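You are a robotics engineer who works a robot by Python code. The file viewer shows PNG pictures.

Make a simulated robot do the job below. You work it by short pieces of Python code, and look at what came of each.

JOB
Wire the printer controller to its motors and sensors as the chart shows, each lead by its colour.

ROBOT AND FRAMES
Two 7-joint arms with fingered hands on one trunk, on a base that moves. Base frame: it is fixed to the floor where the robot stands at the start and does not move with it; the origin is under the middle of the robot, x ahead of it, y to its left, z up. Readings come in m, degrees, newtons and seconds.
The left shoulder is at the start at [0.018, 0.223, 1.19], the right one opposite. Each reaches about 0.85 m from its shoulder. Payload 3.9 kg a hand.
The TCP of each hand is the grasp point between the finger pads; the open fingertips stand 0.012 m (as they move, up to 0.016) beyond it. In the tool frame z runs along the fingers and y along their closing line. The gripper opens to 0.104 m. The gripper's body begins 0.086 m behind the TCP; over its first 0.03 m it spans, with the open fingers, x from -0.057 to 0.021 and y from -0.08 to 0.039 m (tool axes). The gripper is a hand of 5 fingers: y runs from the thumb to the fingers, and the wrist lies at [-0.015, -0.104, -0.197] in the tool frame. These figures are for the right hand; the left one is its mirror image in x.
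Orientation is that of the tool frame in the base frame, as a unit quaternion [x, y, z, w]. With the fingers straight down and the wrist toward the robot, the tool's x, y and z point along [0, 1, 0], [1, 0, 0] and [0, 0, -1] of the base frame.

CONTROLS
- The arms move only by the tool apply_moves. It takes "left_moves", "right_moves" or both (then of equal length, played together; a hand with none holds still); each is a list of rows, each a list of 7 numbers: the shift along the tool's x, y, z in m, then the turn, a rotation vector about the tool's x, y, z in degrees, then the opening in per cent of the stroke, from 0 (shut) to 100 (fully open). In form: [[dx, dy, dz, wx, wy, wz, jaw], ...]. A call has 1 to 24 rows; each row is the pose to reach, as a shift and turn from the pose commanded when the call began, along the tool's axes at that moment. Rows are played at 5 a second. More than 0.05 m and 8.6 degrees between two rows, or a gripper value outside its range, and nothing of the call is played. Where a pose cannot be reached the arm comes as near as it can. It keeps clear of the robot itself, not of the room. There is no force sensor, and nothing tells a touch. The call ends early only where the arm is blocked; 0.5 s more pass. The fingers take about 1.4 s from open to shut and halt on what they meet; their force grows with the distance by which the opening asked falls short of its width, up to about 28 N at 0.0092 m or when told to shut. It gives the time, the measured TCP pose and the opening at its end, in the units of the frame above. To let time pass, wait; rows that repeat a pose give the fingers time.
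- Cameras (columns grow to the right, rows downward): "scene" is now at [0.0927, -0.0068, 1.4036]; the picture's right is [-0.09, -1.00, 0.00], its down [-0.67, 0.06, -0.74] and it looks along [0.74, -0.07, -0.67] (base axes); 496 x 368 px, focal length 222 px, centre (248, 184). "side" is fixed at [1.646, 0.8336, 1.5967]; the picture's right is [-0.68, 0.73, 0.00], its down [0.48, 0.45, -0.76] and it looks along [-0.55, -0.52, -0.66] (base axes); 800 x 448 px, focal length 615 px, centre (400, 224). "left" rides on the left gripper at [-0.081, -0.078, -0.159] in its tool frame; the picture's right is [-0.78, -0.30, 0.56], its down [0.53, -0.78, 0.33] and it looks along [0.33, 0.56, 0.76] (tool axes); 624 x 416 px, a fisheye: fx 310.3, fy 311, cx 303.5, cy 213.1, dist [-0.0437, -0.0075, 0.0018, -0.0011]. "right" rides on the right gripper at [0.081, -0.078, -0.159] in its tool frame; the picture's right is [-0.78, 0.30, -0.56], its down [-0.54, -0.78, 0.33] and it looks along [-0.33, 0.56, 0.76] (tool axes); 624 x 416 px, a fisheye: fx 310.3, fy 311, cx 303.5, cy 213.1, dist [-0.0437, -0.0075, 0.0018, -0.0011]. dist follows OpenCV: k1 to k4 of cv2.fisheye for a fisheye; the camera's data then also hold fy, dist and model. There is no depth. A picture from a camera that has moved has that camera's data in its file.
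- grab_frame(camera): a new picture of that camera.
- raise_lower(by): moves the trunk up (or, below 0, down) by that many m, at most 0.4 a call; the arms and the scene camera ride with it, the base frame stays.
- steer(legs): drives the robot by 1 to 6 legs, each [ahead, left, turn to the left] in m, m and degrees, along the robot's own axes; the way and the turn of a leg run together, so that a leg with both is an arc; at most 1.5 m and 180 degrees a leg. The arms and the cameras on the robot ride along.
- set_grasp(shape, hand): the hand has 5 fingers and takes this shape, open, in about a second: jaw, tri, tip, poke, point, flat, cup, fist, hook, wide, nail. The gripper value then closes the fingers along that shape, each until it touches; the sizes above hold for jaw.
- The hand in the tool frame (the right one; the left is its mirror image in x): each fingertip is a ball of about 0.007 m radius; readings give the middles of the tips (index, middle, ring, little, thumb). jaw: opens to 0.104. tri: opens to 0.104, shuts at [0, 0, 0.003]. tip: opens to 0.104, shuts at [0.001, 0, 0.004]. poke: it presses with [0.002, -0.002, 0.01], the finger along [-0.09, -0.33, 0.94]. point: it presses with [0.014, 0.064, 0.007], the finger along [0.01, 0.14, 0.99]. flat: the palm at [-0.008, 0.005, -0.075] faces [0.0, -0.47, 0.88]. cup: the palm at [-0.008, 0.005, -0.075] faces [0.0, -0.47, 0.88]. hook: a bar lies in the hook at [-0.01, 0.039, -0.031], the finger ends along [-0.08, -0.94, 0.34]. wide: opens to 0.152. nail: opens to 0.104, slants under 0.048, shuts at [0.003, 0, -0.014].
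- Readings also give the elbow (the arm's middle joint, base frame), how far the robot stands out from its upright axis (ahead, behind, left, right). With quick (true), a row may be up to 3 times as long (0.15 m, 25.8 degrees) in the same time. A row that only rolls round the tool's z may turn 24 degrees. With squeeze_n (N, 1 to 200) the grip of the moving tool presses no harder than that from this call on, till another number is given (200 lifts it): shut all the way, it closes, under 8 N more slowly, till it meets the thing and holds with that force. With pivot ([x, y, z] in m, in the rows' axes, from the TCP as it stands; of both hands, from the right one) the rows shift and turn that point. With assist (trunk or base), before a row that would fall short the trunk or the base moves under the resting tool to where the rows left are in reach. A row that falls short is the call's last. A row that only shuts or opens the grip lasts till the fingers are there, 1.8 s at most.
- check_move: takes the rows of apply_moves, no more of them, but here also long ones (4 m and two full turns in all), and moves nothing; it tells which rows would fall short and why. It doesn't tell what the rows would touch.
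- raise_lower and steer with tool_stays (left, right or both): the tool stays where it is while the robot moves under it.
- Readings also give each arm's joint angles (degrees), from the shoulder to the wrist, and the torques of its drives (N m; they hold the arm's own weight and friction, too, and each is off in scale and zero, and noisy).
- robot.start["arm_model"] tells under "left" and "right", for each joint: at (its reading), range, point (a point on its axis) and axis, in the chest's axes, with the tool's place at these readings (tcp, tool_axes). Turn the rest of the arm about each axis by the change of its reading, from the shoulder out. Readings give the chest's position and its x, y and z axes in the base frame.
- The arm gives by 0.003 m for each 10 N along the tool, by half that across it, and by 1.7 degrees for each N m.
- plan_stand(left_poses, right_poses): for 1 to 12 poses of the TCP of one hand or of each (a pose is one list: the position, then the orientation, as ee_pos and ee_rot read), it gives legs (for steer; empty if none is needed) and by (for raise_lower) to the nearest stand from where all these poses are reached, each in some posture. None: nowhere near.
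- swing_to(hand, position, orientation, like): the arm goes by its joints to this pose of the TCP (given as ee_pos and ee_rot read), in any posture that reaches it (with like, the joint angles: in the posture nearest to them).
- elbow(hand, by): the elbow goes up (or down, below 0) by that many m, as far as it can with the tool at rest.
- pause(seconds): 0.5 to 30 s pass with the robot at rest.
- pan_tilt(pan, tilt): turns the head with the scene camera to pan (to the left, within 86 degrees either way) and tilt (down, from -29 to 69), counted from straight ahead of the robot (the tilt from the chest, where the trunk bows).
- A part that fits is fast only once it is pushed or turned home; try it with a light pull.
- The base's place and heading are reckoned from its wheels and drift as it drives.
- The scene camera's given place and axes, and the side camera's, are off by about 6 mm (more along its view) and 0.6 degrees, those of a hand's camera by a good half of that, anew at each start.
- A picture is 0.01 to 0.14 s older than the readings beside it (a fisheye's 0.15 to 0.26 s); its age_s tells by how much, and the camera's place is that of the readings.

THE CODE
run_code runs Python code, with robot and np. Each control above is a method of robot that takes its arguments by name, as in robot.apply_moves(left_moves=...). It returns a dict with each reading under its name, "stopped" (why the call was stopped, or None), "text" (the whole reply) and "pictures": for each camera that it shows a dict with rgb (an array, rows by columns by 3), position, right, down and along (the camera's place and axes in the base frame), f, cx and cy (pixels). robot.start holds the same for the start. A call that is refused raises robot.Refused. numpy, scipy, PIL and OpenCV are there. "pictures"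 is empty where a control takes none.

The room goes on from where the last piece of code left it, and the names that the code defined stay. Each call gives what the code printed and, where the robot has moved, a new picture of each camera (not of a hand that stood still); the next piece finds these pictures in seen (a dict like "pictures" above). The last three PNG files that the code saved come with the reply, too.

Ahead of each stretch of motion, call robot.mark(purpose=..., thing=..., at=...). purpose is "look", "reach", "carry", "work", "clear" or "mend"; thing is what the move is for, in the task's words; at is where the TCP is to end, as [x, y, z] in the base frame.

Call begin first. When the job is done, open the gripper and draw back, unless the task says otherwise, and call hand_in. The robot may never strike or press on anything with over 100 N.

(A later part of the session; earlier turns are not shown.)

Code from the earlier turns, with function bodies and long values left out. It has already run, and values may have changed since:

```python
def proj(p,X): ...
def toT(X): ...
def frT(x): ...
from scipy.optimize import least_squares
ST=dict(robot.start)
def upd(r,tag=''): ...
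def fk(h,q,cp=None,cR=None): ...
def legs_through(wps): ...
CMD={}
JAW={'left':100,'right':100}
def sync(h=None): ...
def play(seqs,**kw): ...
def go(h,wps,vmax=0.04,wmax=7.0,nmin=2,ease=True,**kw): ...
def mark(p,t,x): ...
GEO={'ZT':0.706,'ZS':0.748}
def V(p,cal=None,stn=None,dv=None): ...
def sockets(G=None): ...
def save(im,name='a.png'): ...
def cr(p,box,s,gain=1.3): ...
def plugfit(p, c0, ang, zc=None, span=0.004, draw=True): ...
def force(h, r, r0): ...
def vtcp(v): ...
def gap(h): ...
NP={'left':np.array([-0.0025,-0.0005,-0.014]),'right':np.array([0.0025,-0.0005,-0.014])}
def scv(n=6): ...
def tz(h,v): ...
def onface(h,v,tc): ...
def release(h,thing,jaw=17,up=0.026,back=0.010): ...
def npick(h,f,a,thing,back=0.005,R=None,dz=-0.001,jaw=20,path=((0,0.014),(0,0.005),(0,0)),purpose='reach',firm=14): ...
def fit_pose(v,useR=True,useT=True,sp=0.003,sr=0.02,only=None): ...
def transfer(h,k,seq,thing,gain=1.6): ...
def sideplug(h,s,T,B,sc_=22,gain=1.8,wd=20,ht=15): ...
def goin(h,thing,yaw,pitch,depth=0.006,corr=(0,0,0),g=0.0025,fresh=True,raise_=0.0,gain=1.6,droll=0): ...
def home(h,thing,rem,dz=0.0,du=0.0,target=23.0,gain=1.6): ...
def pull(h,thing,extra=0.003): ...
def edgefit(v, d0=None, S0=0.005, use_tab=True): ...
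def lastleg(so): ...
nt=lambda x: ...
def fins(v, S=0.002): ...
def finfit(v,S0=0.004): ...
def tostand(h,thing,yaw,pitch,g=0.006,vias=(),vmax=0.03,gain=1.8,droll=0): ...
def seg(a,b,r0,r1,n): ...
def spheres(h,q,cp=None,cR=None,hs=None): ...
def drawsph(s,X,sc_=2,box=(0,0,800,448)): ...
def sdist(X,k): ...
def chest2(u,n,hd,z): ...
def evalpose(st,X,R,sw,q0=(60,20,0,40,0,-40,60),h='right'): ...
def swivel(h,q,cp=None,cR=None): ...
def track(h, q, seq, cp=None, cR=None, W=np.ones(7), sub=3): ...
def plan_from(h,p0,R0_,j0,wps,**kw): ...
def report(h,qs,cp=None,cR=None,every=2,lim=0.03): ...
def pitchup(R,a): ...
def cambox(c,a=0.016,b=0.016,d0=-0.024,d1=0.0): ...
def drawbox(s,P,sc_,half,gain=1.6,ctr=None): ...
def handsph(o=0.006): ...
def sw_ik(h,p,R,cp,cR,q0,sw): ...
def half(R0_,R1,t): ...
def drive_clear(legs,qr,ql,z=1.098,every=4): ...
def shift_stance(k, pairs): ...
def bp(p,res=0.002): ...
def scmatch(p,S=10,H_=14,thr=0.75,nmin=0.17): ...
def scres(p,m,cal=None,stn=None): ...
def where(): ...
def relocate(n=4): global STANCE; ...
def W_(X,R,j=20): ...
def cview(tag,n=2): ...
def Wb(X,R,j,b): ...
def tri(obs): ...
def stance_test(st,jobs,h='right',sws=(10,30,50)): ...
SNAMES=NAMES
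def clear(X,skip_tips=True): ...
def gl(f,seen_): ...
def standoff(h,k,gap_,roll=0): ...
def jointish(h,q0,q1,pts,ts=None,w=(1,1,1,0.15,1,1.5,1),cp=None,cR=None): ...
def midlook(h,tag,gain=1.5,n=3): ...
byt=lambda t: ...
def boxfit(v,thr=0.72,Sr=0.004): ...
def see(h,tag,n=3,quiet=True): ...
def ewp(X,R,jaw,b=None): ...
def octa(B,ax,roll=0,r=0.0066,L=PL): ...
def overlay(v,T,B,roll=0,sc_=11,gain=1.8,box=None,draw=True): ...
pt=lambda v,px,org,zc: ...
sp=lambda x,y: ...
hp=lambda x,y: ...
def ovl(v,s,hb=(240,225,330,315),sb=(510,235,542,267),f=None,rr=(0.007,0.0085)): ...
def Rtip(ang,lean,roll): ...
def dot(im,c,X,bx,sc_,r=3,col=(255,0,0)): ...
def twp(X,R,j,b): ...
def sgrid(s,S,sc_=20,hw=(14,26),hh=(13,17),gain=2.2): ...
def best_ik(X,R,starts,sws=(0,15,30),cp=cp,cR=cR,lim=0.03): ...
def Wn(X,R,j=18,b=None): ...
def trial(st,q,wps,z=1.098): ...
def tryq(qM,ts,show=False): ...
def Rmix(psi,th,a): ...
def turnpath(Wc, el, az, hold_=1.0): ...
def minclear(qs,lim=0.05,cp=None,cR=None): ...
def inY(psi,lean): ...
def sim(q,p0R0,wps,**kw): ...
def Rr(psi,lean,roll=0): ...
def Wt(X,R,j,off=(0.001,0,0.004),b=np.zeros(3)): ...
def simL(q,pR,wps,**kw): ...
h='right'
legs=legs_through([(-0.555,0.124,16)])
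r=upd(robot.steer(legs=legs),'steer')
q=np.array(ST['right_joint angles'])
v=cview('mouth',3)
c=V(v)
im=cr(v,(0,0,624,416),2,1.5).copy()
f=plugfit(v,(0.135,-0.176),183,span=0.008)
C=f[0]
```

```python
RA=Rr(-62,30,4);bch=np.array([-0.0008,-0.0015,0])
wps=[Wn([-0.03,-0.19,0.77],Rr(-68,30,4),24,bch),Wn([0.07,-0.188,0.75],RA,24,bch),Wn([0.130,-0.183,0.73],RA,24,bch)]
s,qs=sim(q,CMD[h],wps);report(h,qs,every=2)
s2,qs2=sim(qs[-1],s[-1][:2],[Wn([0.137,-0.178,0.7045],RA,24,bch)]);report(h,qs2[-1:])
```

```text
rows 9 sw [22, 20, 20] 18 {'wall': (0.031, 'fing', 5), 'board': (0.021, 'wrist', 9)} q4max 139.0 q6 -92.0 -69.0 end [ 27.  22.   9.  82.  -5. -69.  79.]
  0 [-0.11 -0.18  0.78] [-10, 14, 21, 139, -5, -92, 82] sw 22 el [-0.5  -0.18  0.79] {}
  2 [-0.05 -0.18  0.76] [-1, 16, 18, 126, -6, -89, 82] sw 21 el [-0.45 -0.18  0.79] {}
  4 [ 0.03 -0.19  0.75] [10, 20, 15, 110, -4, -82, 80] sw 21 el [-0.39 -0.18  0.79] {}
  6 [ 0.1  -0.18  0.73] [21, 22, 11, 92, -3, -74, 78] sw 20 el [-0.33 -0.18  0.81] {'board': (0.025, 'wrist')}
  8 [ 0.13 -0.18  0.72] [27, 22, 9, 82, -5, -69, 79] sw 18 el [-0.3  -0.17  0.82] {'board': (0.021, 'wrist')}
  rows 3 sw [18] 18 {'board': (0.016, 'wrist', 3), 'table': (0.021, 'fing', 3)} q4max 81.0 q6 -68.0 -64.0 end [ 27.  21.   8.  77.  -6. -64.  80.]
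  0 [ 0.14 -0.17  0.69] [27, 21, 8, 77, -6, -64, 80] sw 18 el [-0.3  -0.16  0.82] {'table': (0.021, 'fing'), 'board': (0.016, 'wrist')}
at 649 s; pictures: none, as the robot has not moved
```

```python
mark('reach','red lead',wps[-1][0]);go(h,wps)
q=np.array(ST['right_joint angles']);print(q,swivel(h,q),minclear([q],0.04))
a=cview('redhover',3);f2=plugfit(a,C[:2],183);p_,R_=vtcp(a);print('nail pt',p_+R_@NP[h],a['bias'])
c=V(a);im=cr(a,(0,0,624,416),2,1.6).copy()
for X in [[u,-0.079,GEO['ZT']] for u in(0,0.05,0.1,0.15,0.2,0.3)]+[[u,-0.283,GEO['ZT']] for u in(0,0.1,0.2,0.3)]: dot(im,c,np.array(X),(0,0,624,416),2,2,(255,255,0))
save(im,'a.png');save(f2[2],'b.png')
```

```text
right T [ 0.1333 -0.1778  0.7142] err mm [-1.6  1.  -2.4] deg 0.5 w 0.0254 t 651.7
[ 26.8  21.2   9.5  82.5  -4.9 -69.4  78.1] 17.64919807645276 {'wall': (0.035, 'fing', 0), 'board': (0.022, 'wrist', 0)}
 plug [ 0.1372 -0.1754  0.7048] pin 183.3 score 0.49
nail pt [ 0.1313 -0.1807  0.7276] [ 0.0004  0.0008 -0.0024]
at 652 s; pictures: scene, right, side, a.png, b.png
```

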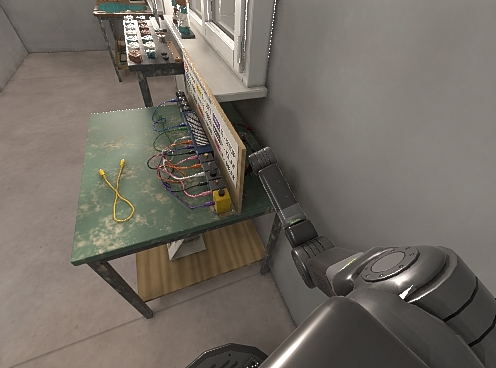

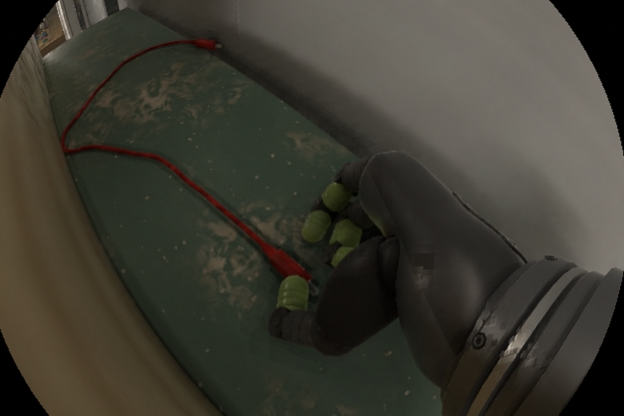

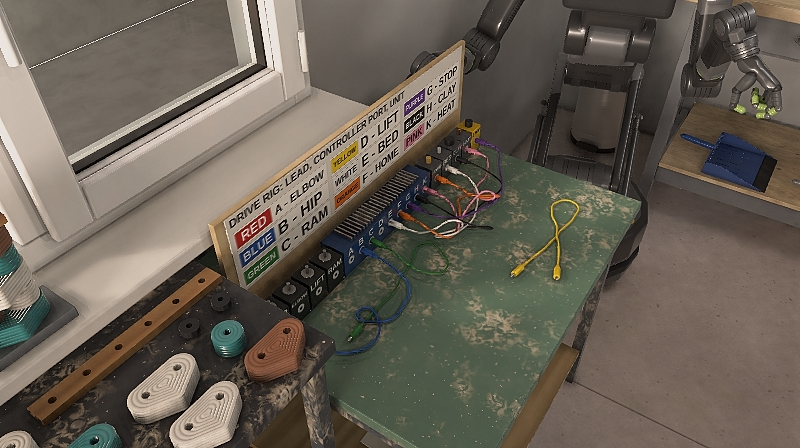

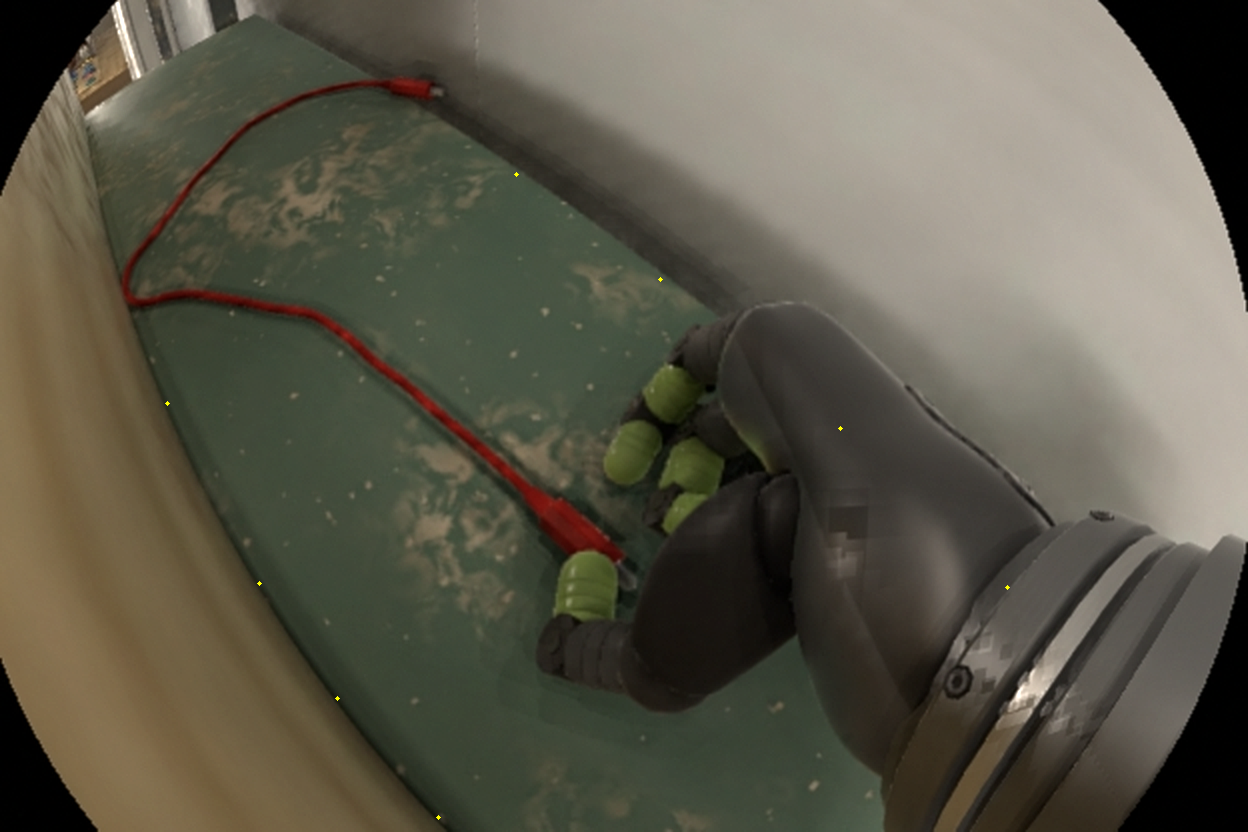

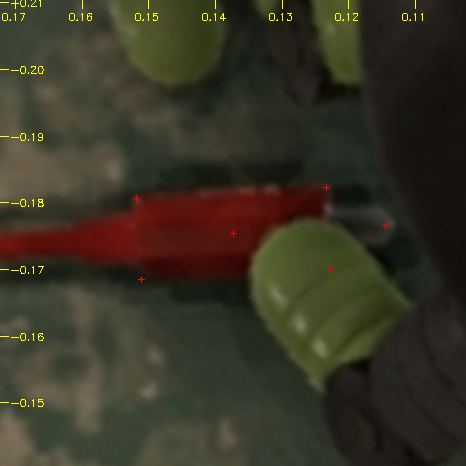

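```python
RA=Rr(-66,30,4);b_=np.array([0.0004,0.0008,0]);G=np.array([0.1372,-0.1759,GEO['ZT']+0.0064]);r0=dict(ST)
seq=[Wn(G+[-0.002,-0.001,0.015],Rr(-64.5,30,4),23,b_),Wn(G+[0,0,0.005],RA,23,b_),Wn(G,RA,23,b_)]
print(minclear(track(h,q,seq),0.03))
mark('reach','red lead',seq[-1][0]);r=play({h:seq});print(force(h,r,r0));p=seq[-1][0]
r=play({h:[(p,RA,0)]},squeeze_n=5);print(gap(h),force(h,r,r0))
v=cview('redref',3);tz(h,v);save(cr(v,(200,150,420,350),5,1.7),'a.png');f3=plugfit(v,C[:2],195,span=0.005);save(f3[2],'b.png')
```

```text
{'board': (0.007, 'wrist', 1), 'table': (0.022, 'fing', 2)}
 right T [ 0.141  -0.1741  0.6946] err mm [0.  0.2 2.8] deg 0.31 w 0.0243 t 652.6
[-1.8  2.5 -5.5]
 right T [ 0.1422 -0.1745  0.6946] err mm [ 1.2 -0.2  2.8] deg 0.31 w 0.011 t 654.1
0.0249 [-3.8  3.7 -4. ]
 tips z [ 9.6 11.9] gap 0.0249 [0.0029, 0.0113, -0.0152] [0.003, -0.0136, -0.0159]
 plug [ 0.1362 -0.1769  0.7048] pin 193.7 score 0.53
at 654 s; pictures: scene, right, side, a.png, b.png
```

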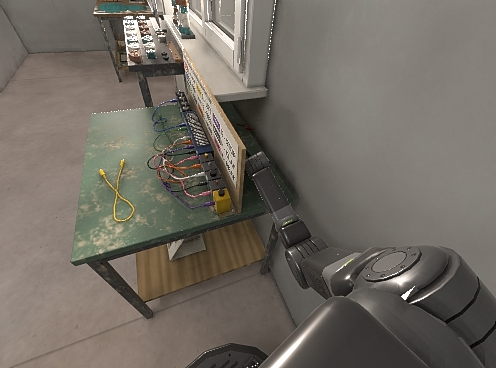

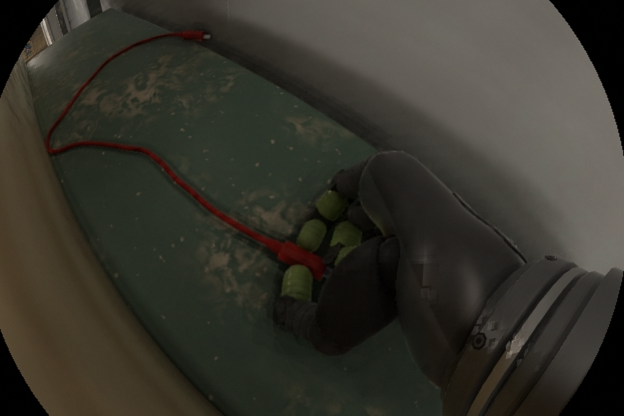

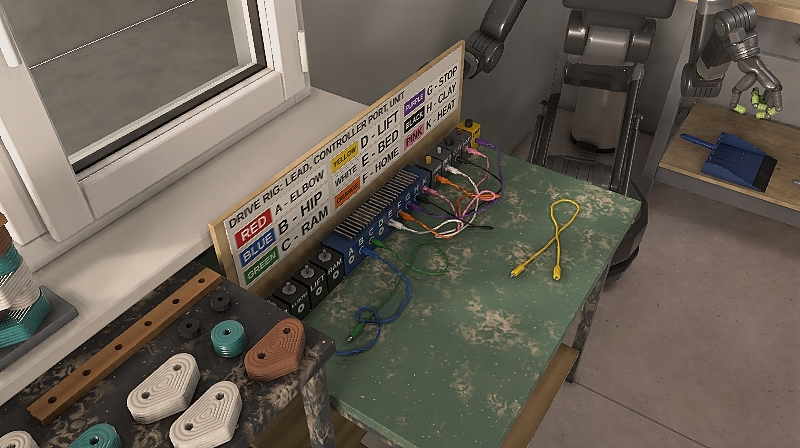

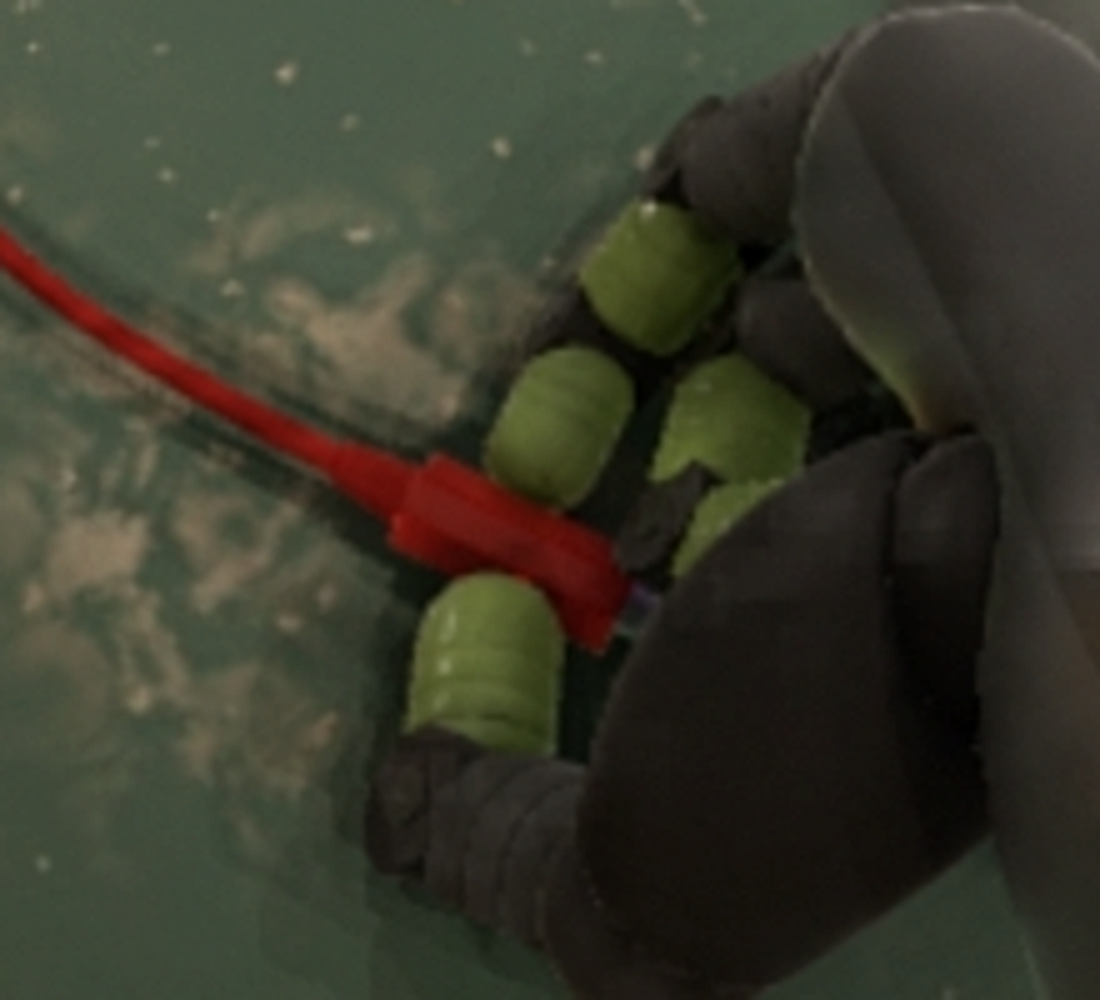

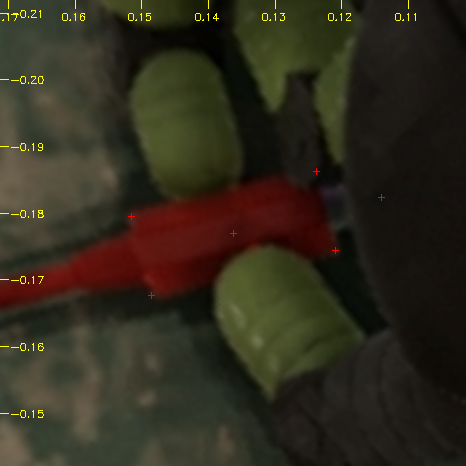

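```python
q=np.array(ST['right_joint angles']);z_=GEO['ZT']+0.0125
wps=[Wn([0.134,-0.178,z_],RA,0,b_),Wn([0.06,-0.186,z_],RA,0,b_),Wn([-0.01,-0.19,z_],Rr(-72,28,4),0,b_),Wn([-0.066,-0.19,z_-0.002],Rr(-82,25,4),0,b_)]
s,qs=sim(q,CMD[h],wps,vmax=0.025);report(h,qs,every=2)
```

```text
rows 11 sw [16, 18, 18, 14] 14 {'table': (0.024, 'fing', 0), 'board': (0.007, 'wrist', 0), 'wall': (0.034, 'fing', 5)} q4max 117.0 q6 -89.0 -68.0 end [ -0.   9.  15. 117. -21. -89.  92.]
  0 [ 0.14 -0.18  0.7 ] [27, 19, 9, 80, -10, -68, 83] sw 16 el [-0.3  -0.15  0.82] {'table': (0.028, 'fing'), 'board': (0.01, 'wrist')}
  2 [ 0.1  -0.18  0.7 ] [19, 19, 11, 90, -8, -71, 83] sw 17 el [-0.34 -0.16  0.8 ] {'table': (0.028, 'fing'), 'board': (0.016, 'wrist')}
  4 [ 0.05 -0.19  0.7 ] [11, 18, 14, 100, -8, -73, 83] sw 19 el [-0.38 -0.17  0.79] {'table': (0.028, 'fing'), 'board': (0.028, 'cam')}
  6 [ 0.   -0.19  0.7 ] [5, 15, 15, 108, -12, -78, 86] sw 18 el [-0.42 -0.16  0.78] {'board': (0.027, 'cam')}
  8 [-0.04 -0.19  0.7 ] [1, 12, 15, 115, -18, -85, 89] sw 16 el [-0.45 -0.15  0.78] {'board': (0.028, 'cam')}
  10 [-0.06 -0.19  0.7 ] [0, 9, 15, 117, -21, -89, 92] sw 14 el [-0.46 -0.14  0.78] {}
at 654 s; pictures: none, as the robot has not moved
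```

```python
mark('carry','red lead',wps[-1][0]);go(h,wps,vmax=0.025);print(gap(h))
q=np.array(ST['right_joint angles']);print(q,swivel(h,q),minclear([q],0.04))
v=cview('redout',3);save(cr(v,(0,0,624,416),2,1.6),'a.png');save(cr(v,(200,150,420,350),5,1.7),'b.png')
```

```text
right T [-0.064  -0.189   0.6957] err mm [-1.1  0.9  0.1] deg 0.36 w 0.0078 t 657.4
0.0233
[ -1.   13.4  12.2 117.3 -18.6 -90.3  95.2] 18.451356019911593 {'board': (0.032, 'cam', 0)}
at 657 s; pictures: scene, right, side, a.png, b.png
```

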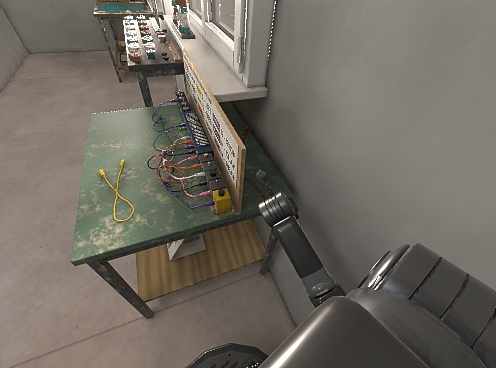

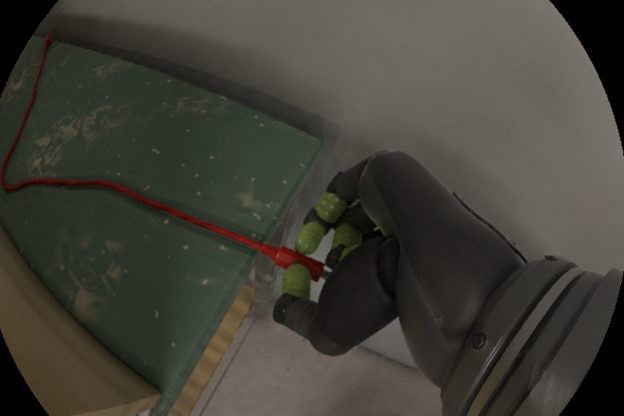

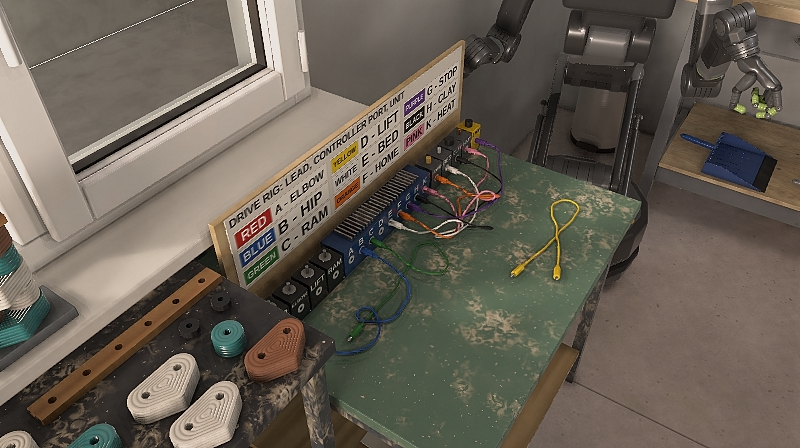

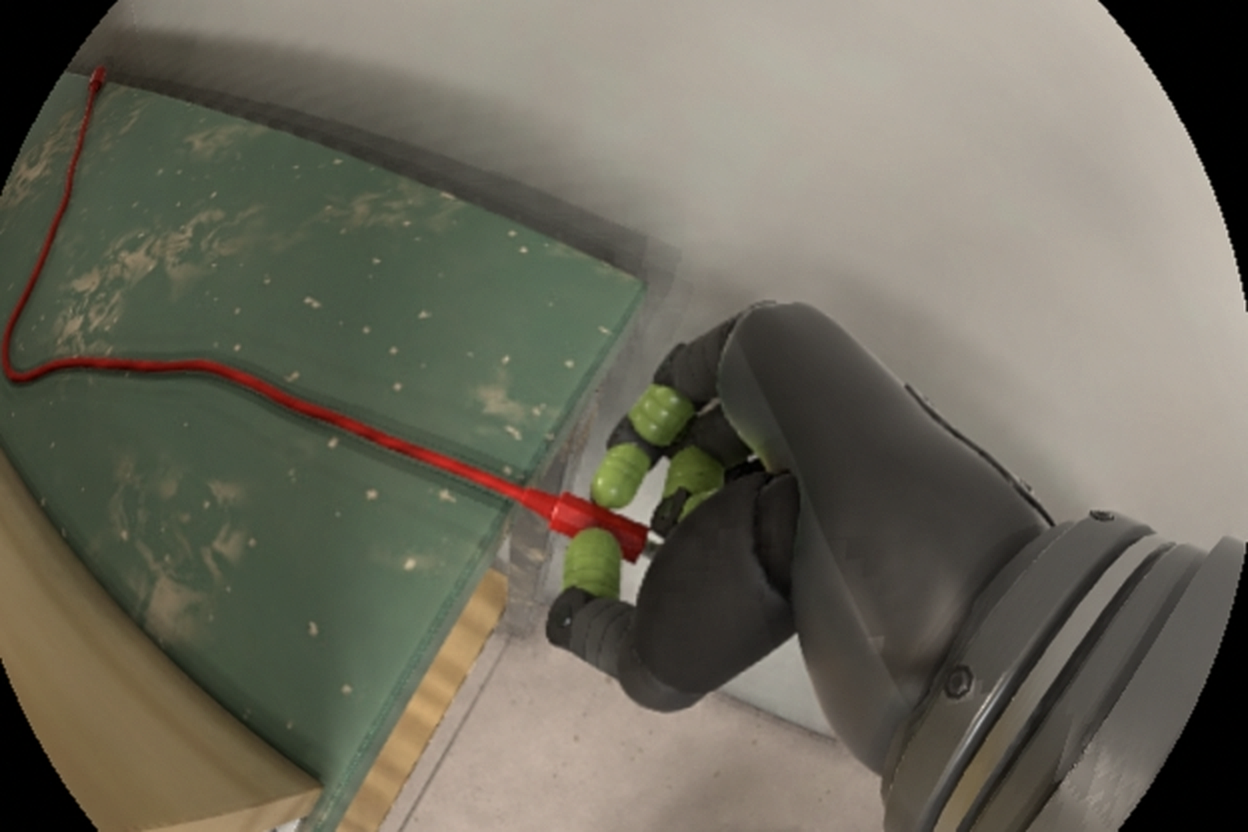

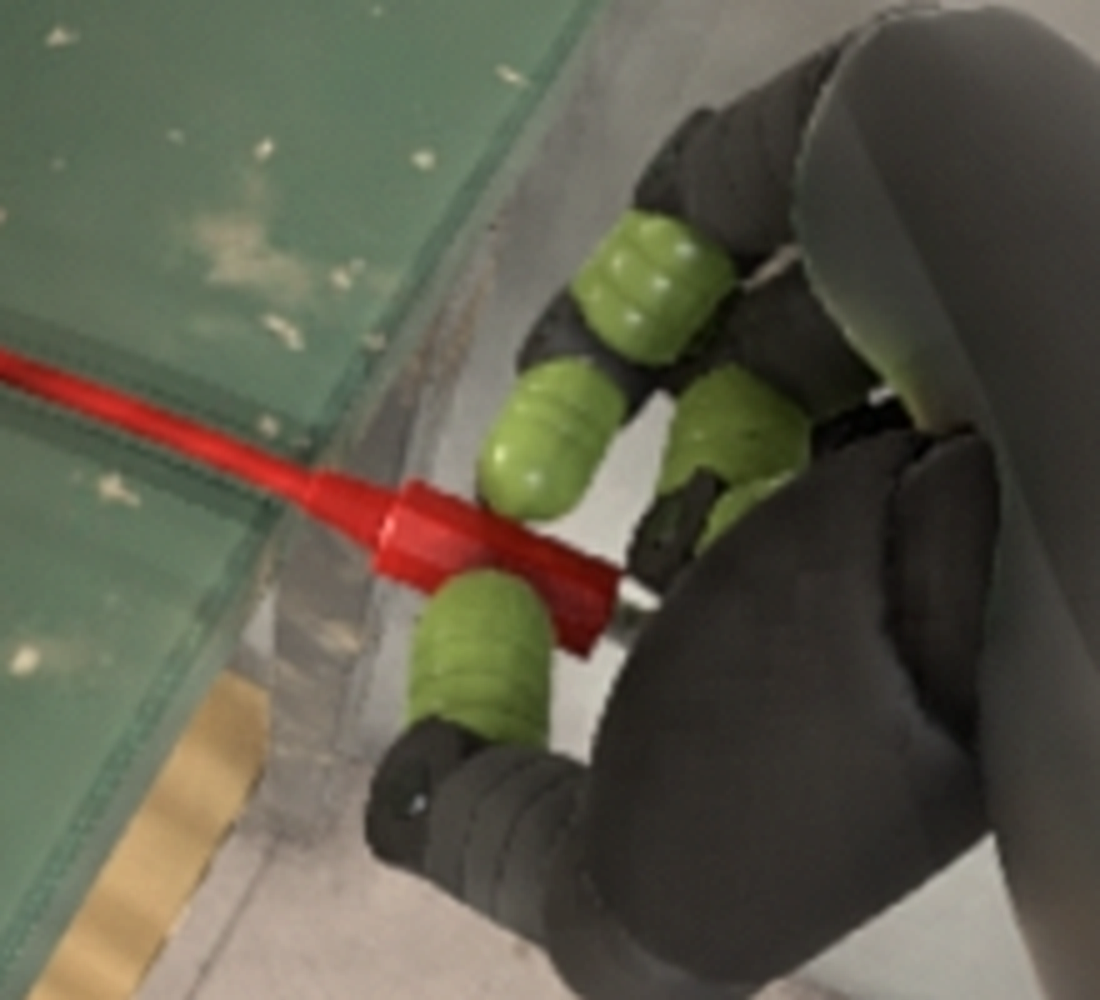

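```python
R1=Rr(-82,25,4);X1=np.array([-0.069,-0.19,GEO['ZT']+0.0075])
mark('clear','red lead',frT([-0.066,-0.19,0.73]))
play({h:[Wn(X1,R1,0,b_),Wn(X1,R1,26,b_),Wn(X1+[0,0,0.008],Rr(-83,23,4),30,b_),Wn(X1+[-0.002,0,0.03],Rr(-85,19,5),50,b_),Wn(X1+[-0.003,0,0.04],Rr(-86,16,5),70,b_)]})
v2=cview('redfree',3);save(cr(v2,(0,0,624,416),2,1.6),'a.png');save(cr(v2,(180,170,400,370),5,1.7),'b.png');sc=scv(6);save(cr(sc,(230,150,320,230),10,1.8),'c.png');print(ST['right_joint angles'])
```

```text
right T [-0.0701 -0.1906  0.7316] err mm [ 0.9 -0.6 -0.6] deg 0.22 w 0.0684 t 659.7
[7.4, 14.7, 12.3, 118.8, -19.1, -108.4, 88.2]
at 660 s; pictures: scene, right, side, a.png, b.png, c.png
```

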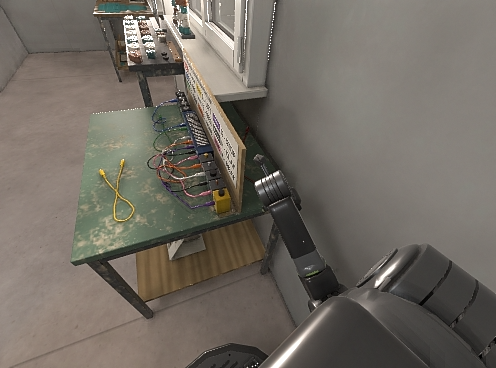

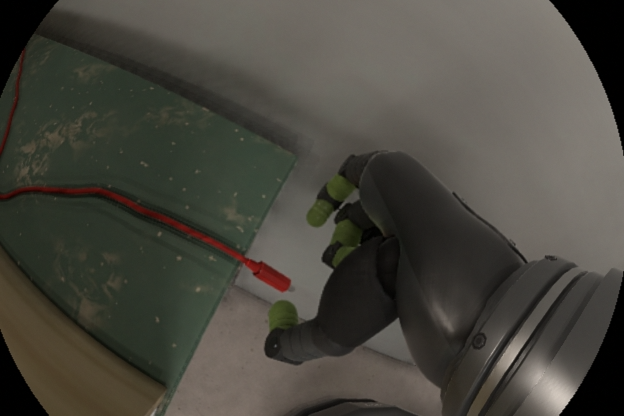

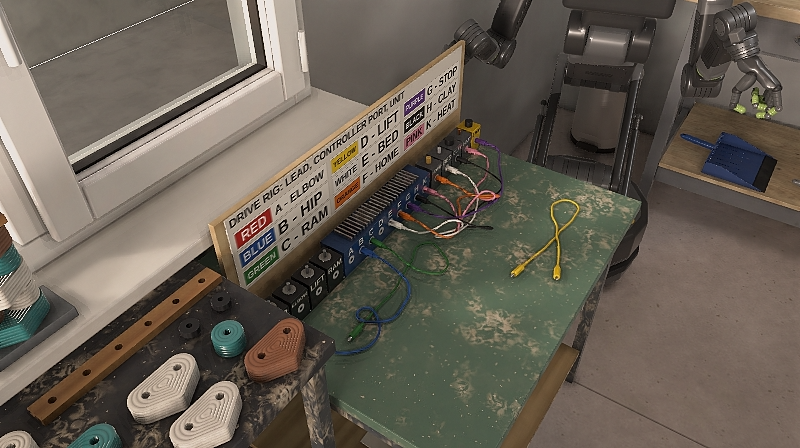

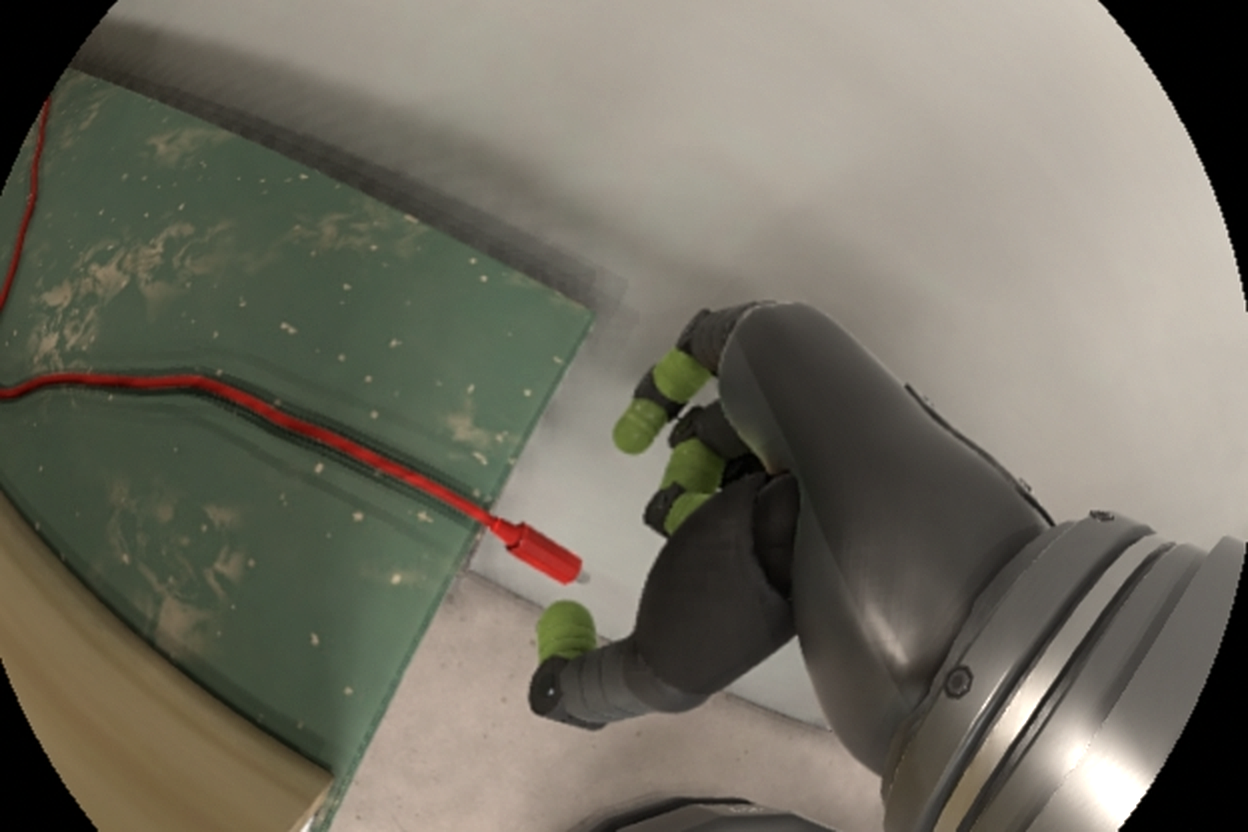

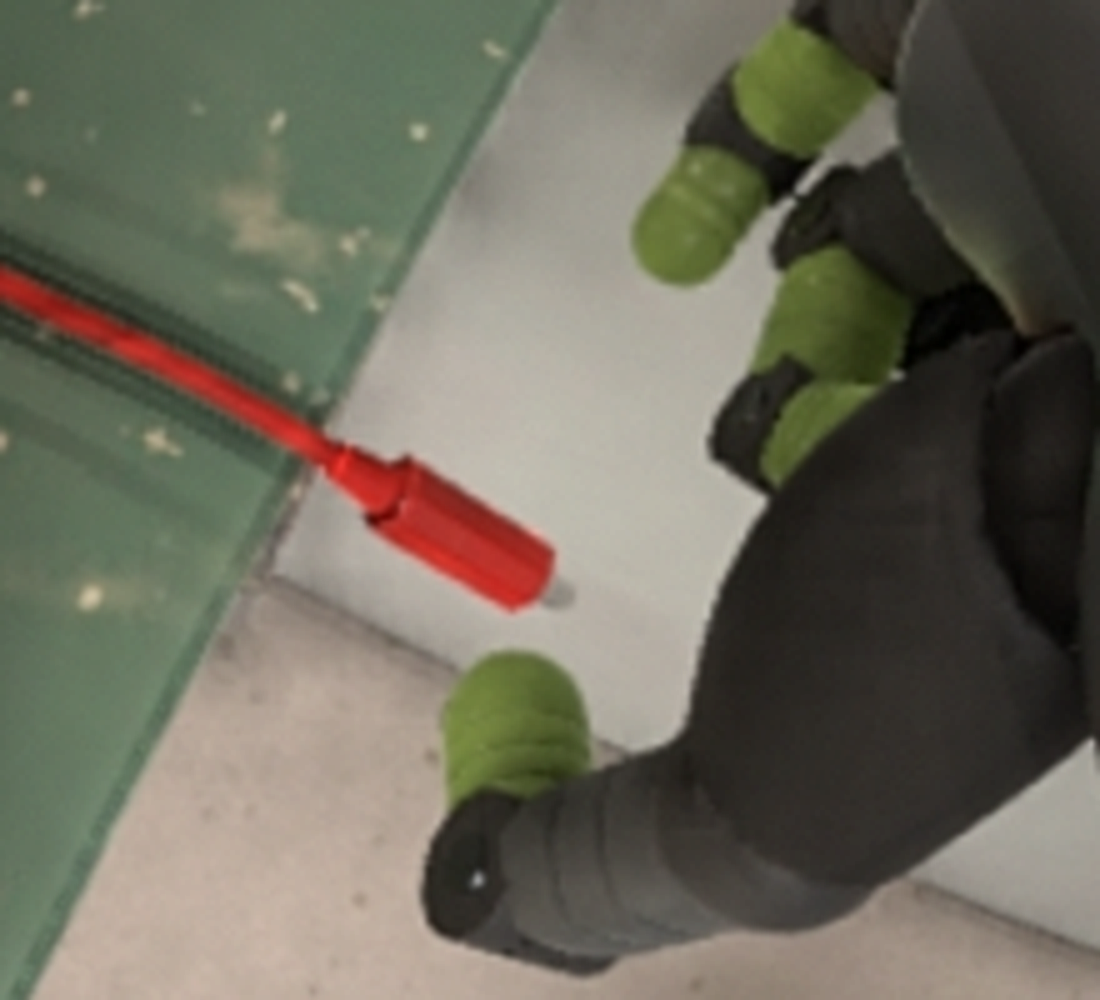

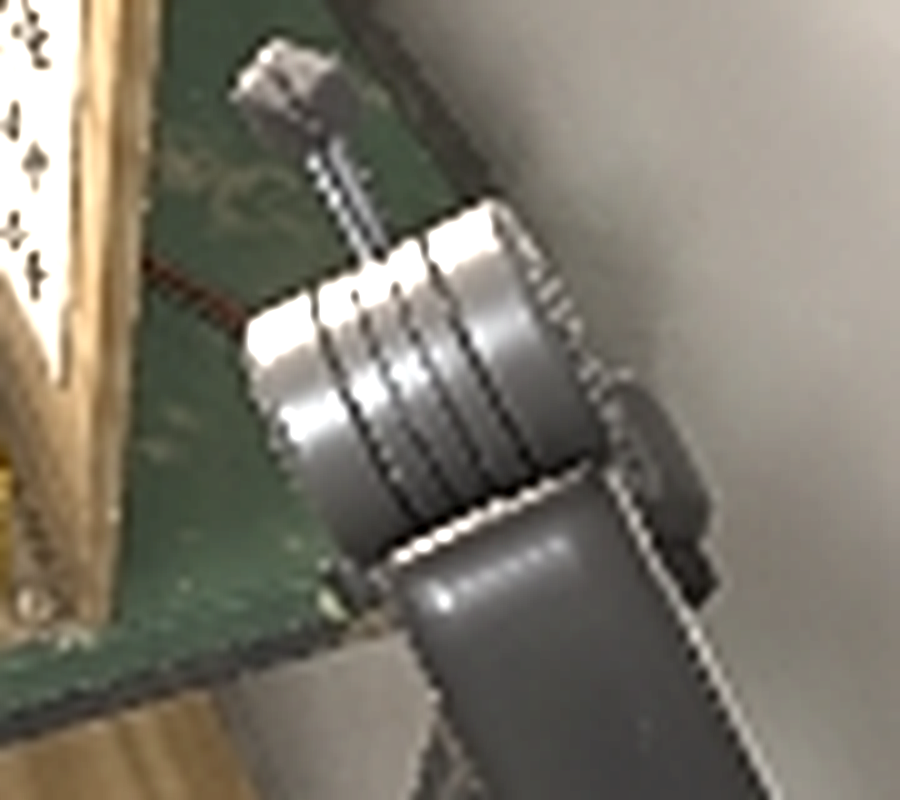

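```python
upd(robot.set_grasp(shape='tri',hand='right'),'shape');JAW[h]=100;print(ST['right_fingertips'])
v3=cview('redtri',4);c=V(v3);save(cr(v3,(220,230,320,310),11,1.5),'a.png');save(cr(v3,(100,100,450,416),3,1.5),'b.png')
px=np.array([[247,261.6],[258,268],[286.4,285],[293.6,289.6]])-0.5
def axfit(c,px,ss,z0,x0):
    def P_(x):
        a,s=np.radians(x[3:5]);d=np.array([np.cos(a)*np.cos(s),np.sin(a)*np.cos(s),-np.sin(s)]);return x[:3]/1000+np.array(ss)[:,None]*d
    r_=least_squares(lambda x:np.r_[(proj(c,P_(x))-px).ravel(),(P_(x)[0,2]-z0)*1000],x0);print(r_.x.round(1),r_.fun.round(1));return r_.x,P_(r_.x)
x,P4=axfit(c,px,[-0.02525,-0.01425,0.01425,0.0235],GEO['ZT']+0.001,[-70,-190,700,185,15]);print(P4)
```

```text
[[0.0078, 0.0567, 0.0031], [-0.0097, 0.0518, 0.0043], [-0.0253, -0.007, -0.0556], [-0.036, -0.0075, -0.0621], [-0.0007, -0.0595, 0.001]]
[ -65.4 -188.3  687.9  185.5   28. ] [-0.2 -0.3  0.3  0.4 -0.6 -0.1  0.4  0.  -0. ]
[[-0.0432 -0.1861  0.6998]
 [-0.0529 -0.1871  0.6946]
 [-0.0779 -0.1895  0.6813]
 [-0.0861 -0.1903  0.6769]]
at 663 s; pictures: scene, right, side, a.png, b.png
```

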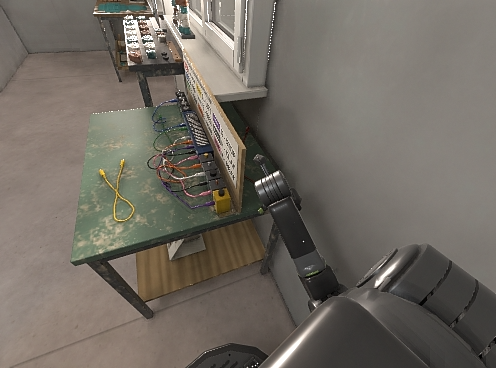

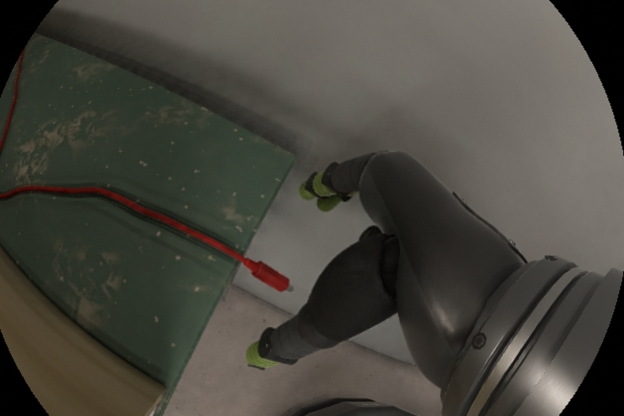

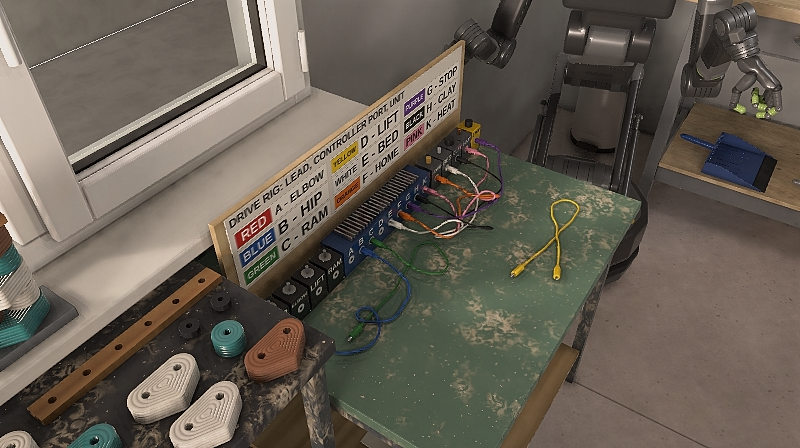

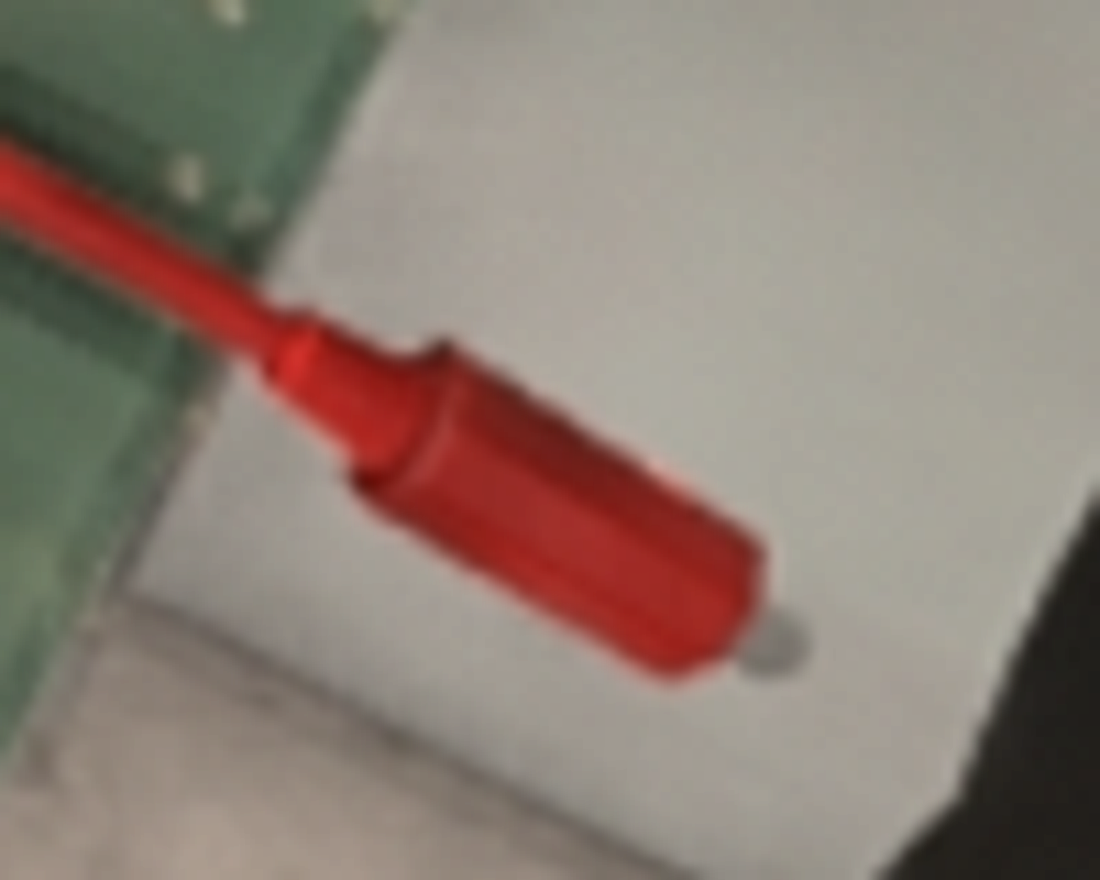

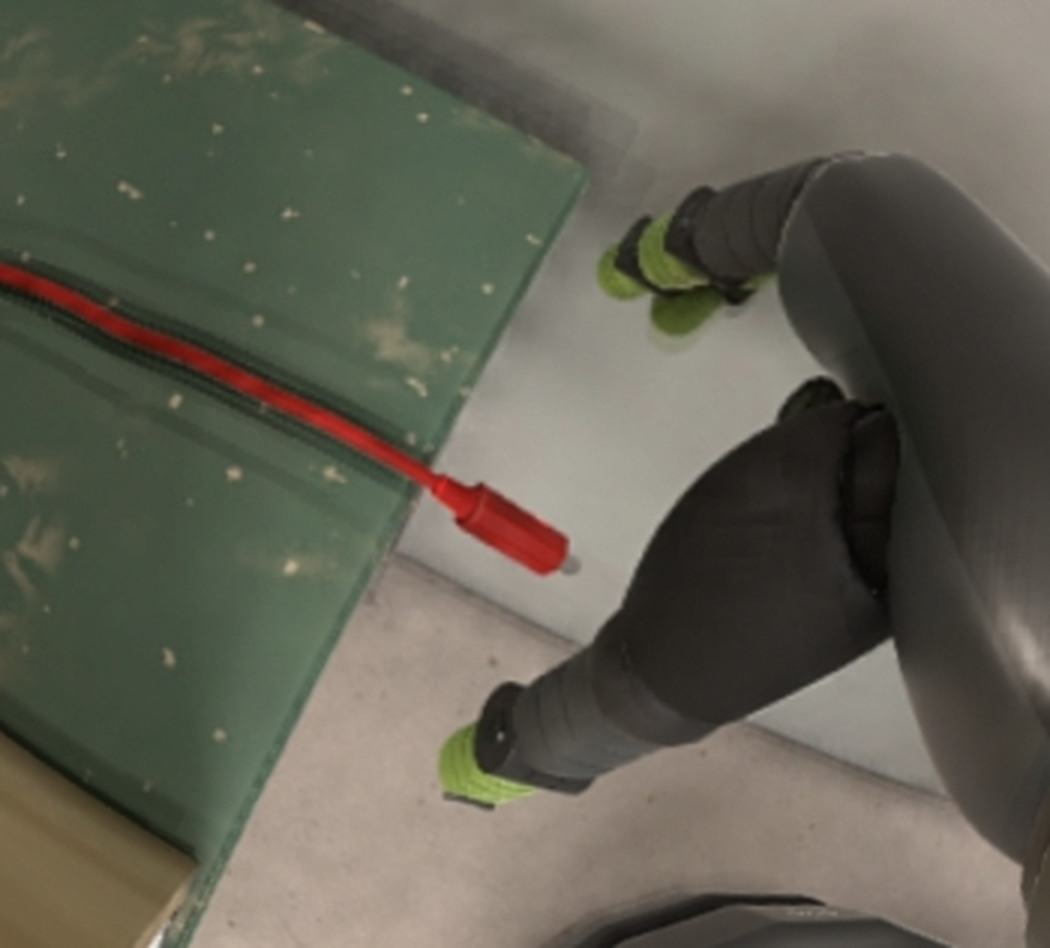

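```python
TR=np.array([-0.001,0,0.003]);RB=Rr(-84.5,27,2);Cc=x[:3]/1000;q=np.array(ST['right_joint angles'])
wps=[Wt(Cc+[-0.004,0,0.022],Rr(-85,23,3),45,TR),Wt(Cc+[0,0,0.001],RB,25,TR)]
s,qs=sim(q,CMD[h],wps)
mark('reach','red lead',wps[-1][0]);go(h,wps,nmin=6)
v4=cview('redtri2',4);print(ST['right_fingertips'],v4['bias']);save(cr(v4,(230,190,380,320),7,1.6),'a.png')
```

```text
rows 4 sw [16, 17] 17 {'board': (0.023, 'cam', 1)} q4max 120.0 q6 -106.0 -89.0 end [ -2.  12.  11. 117. -24. -89.  99.]
 right T [-0.0654 -0.1882  0.691 ] err mm [ 0.4  0.3 -1.1] deg 0.35 w 0.0281 t 665.3
[[0.0089, 0.0215, 0.0038], [-0.009, 0.0213, 0.0041], [-0.0253, -0.007, -0.0556], [-0.036, -0.0075, -0.0621], [-0.0009, -0.0217, 0.0025]] [-0.0013  0.0004 -0.0001]
at 665 s; pictures: scene, right, side, a.png
```

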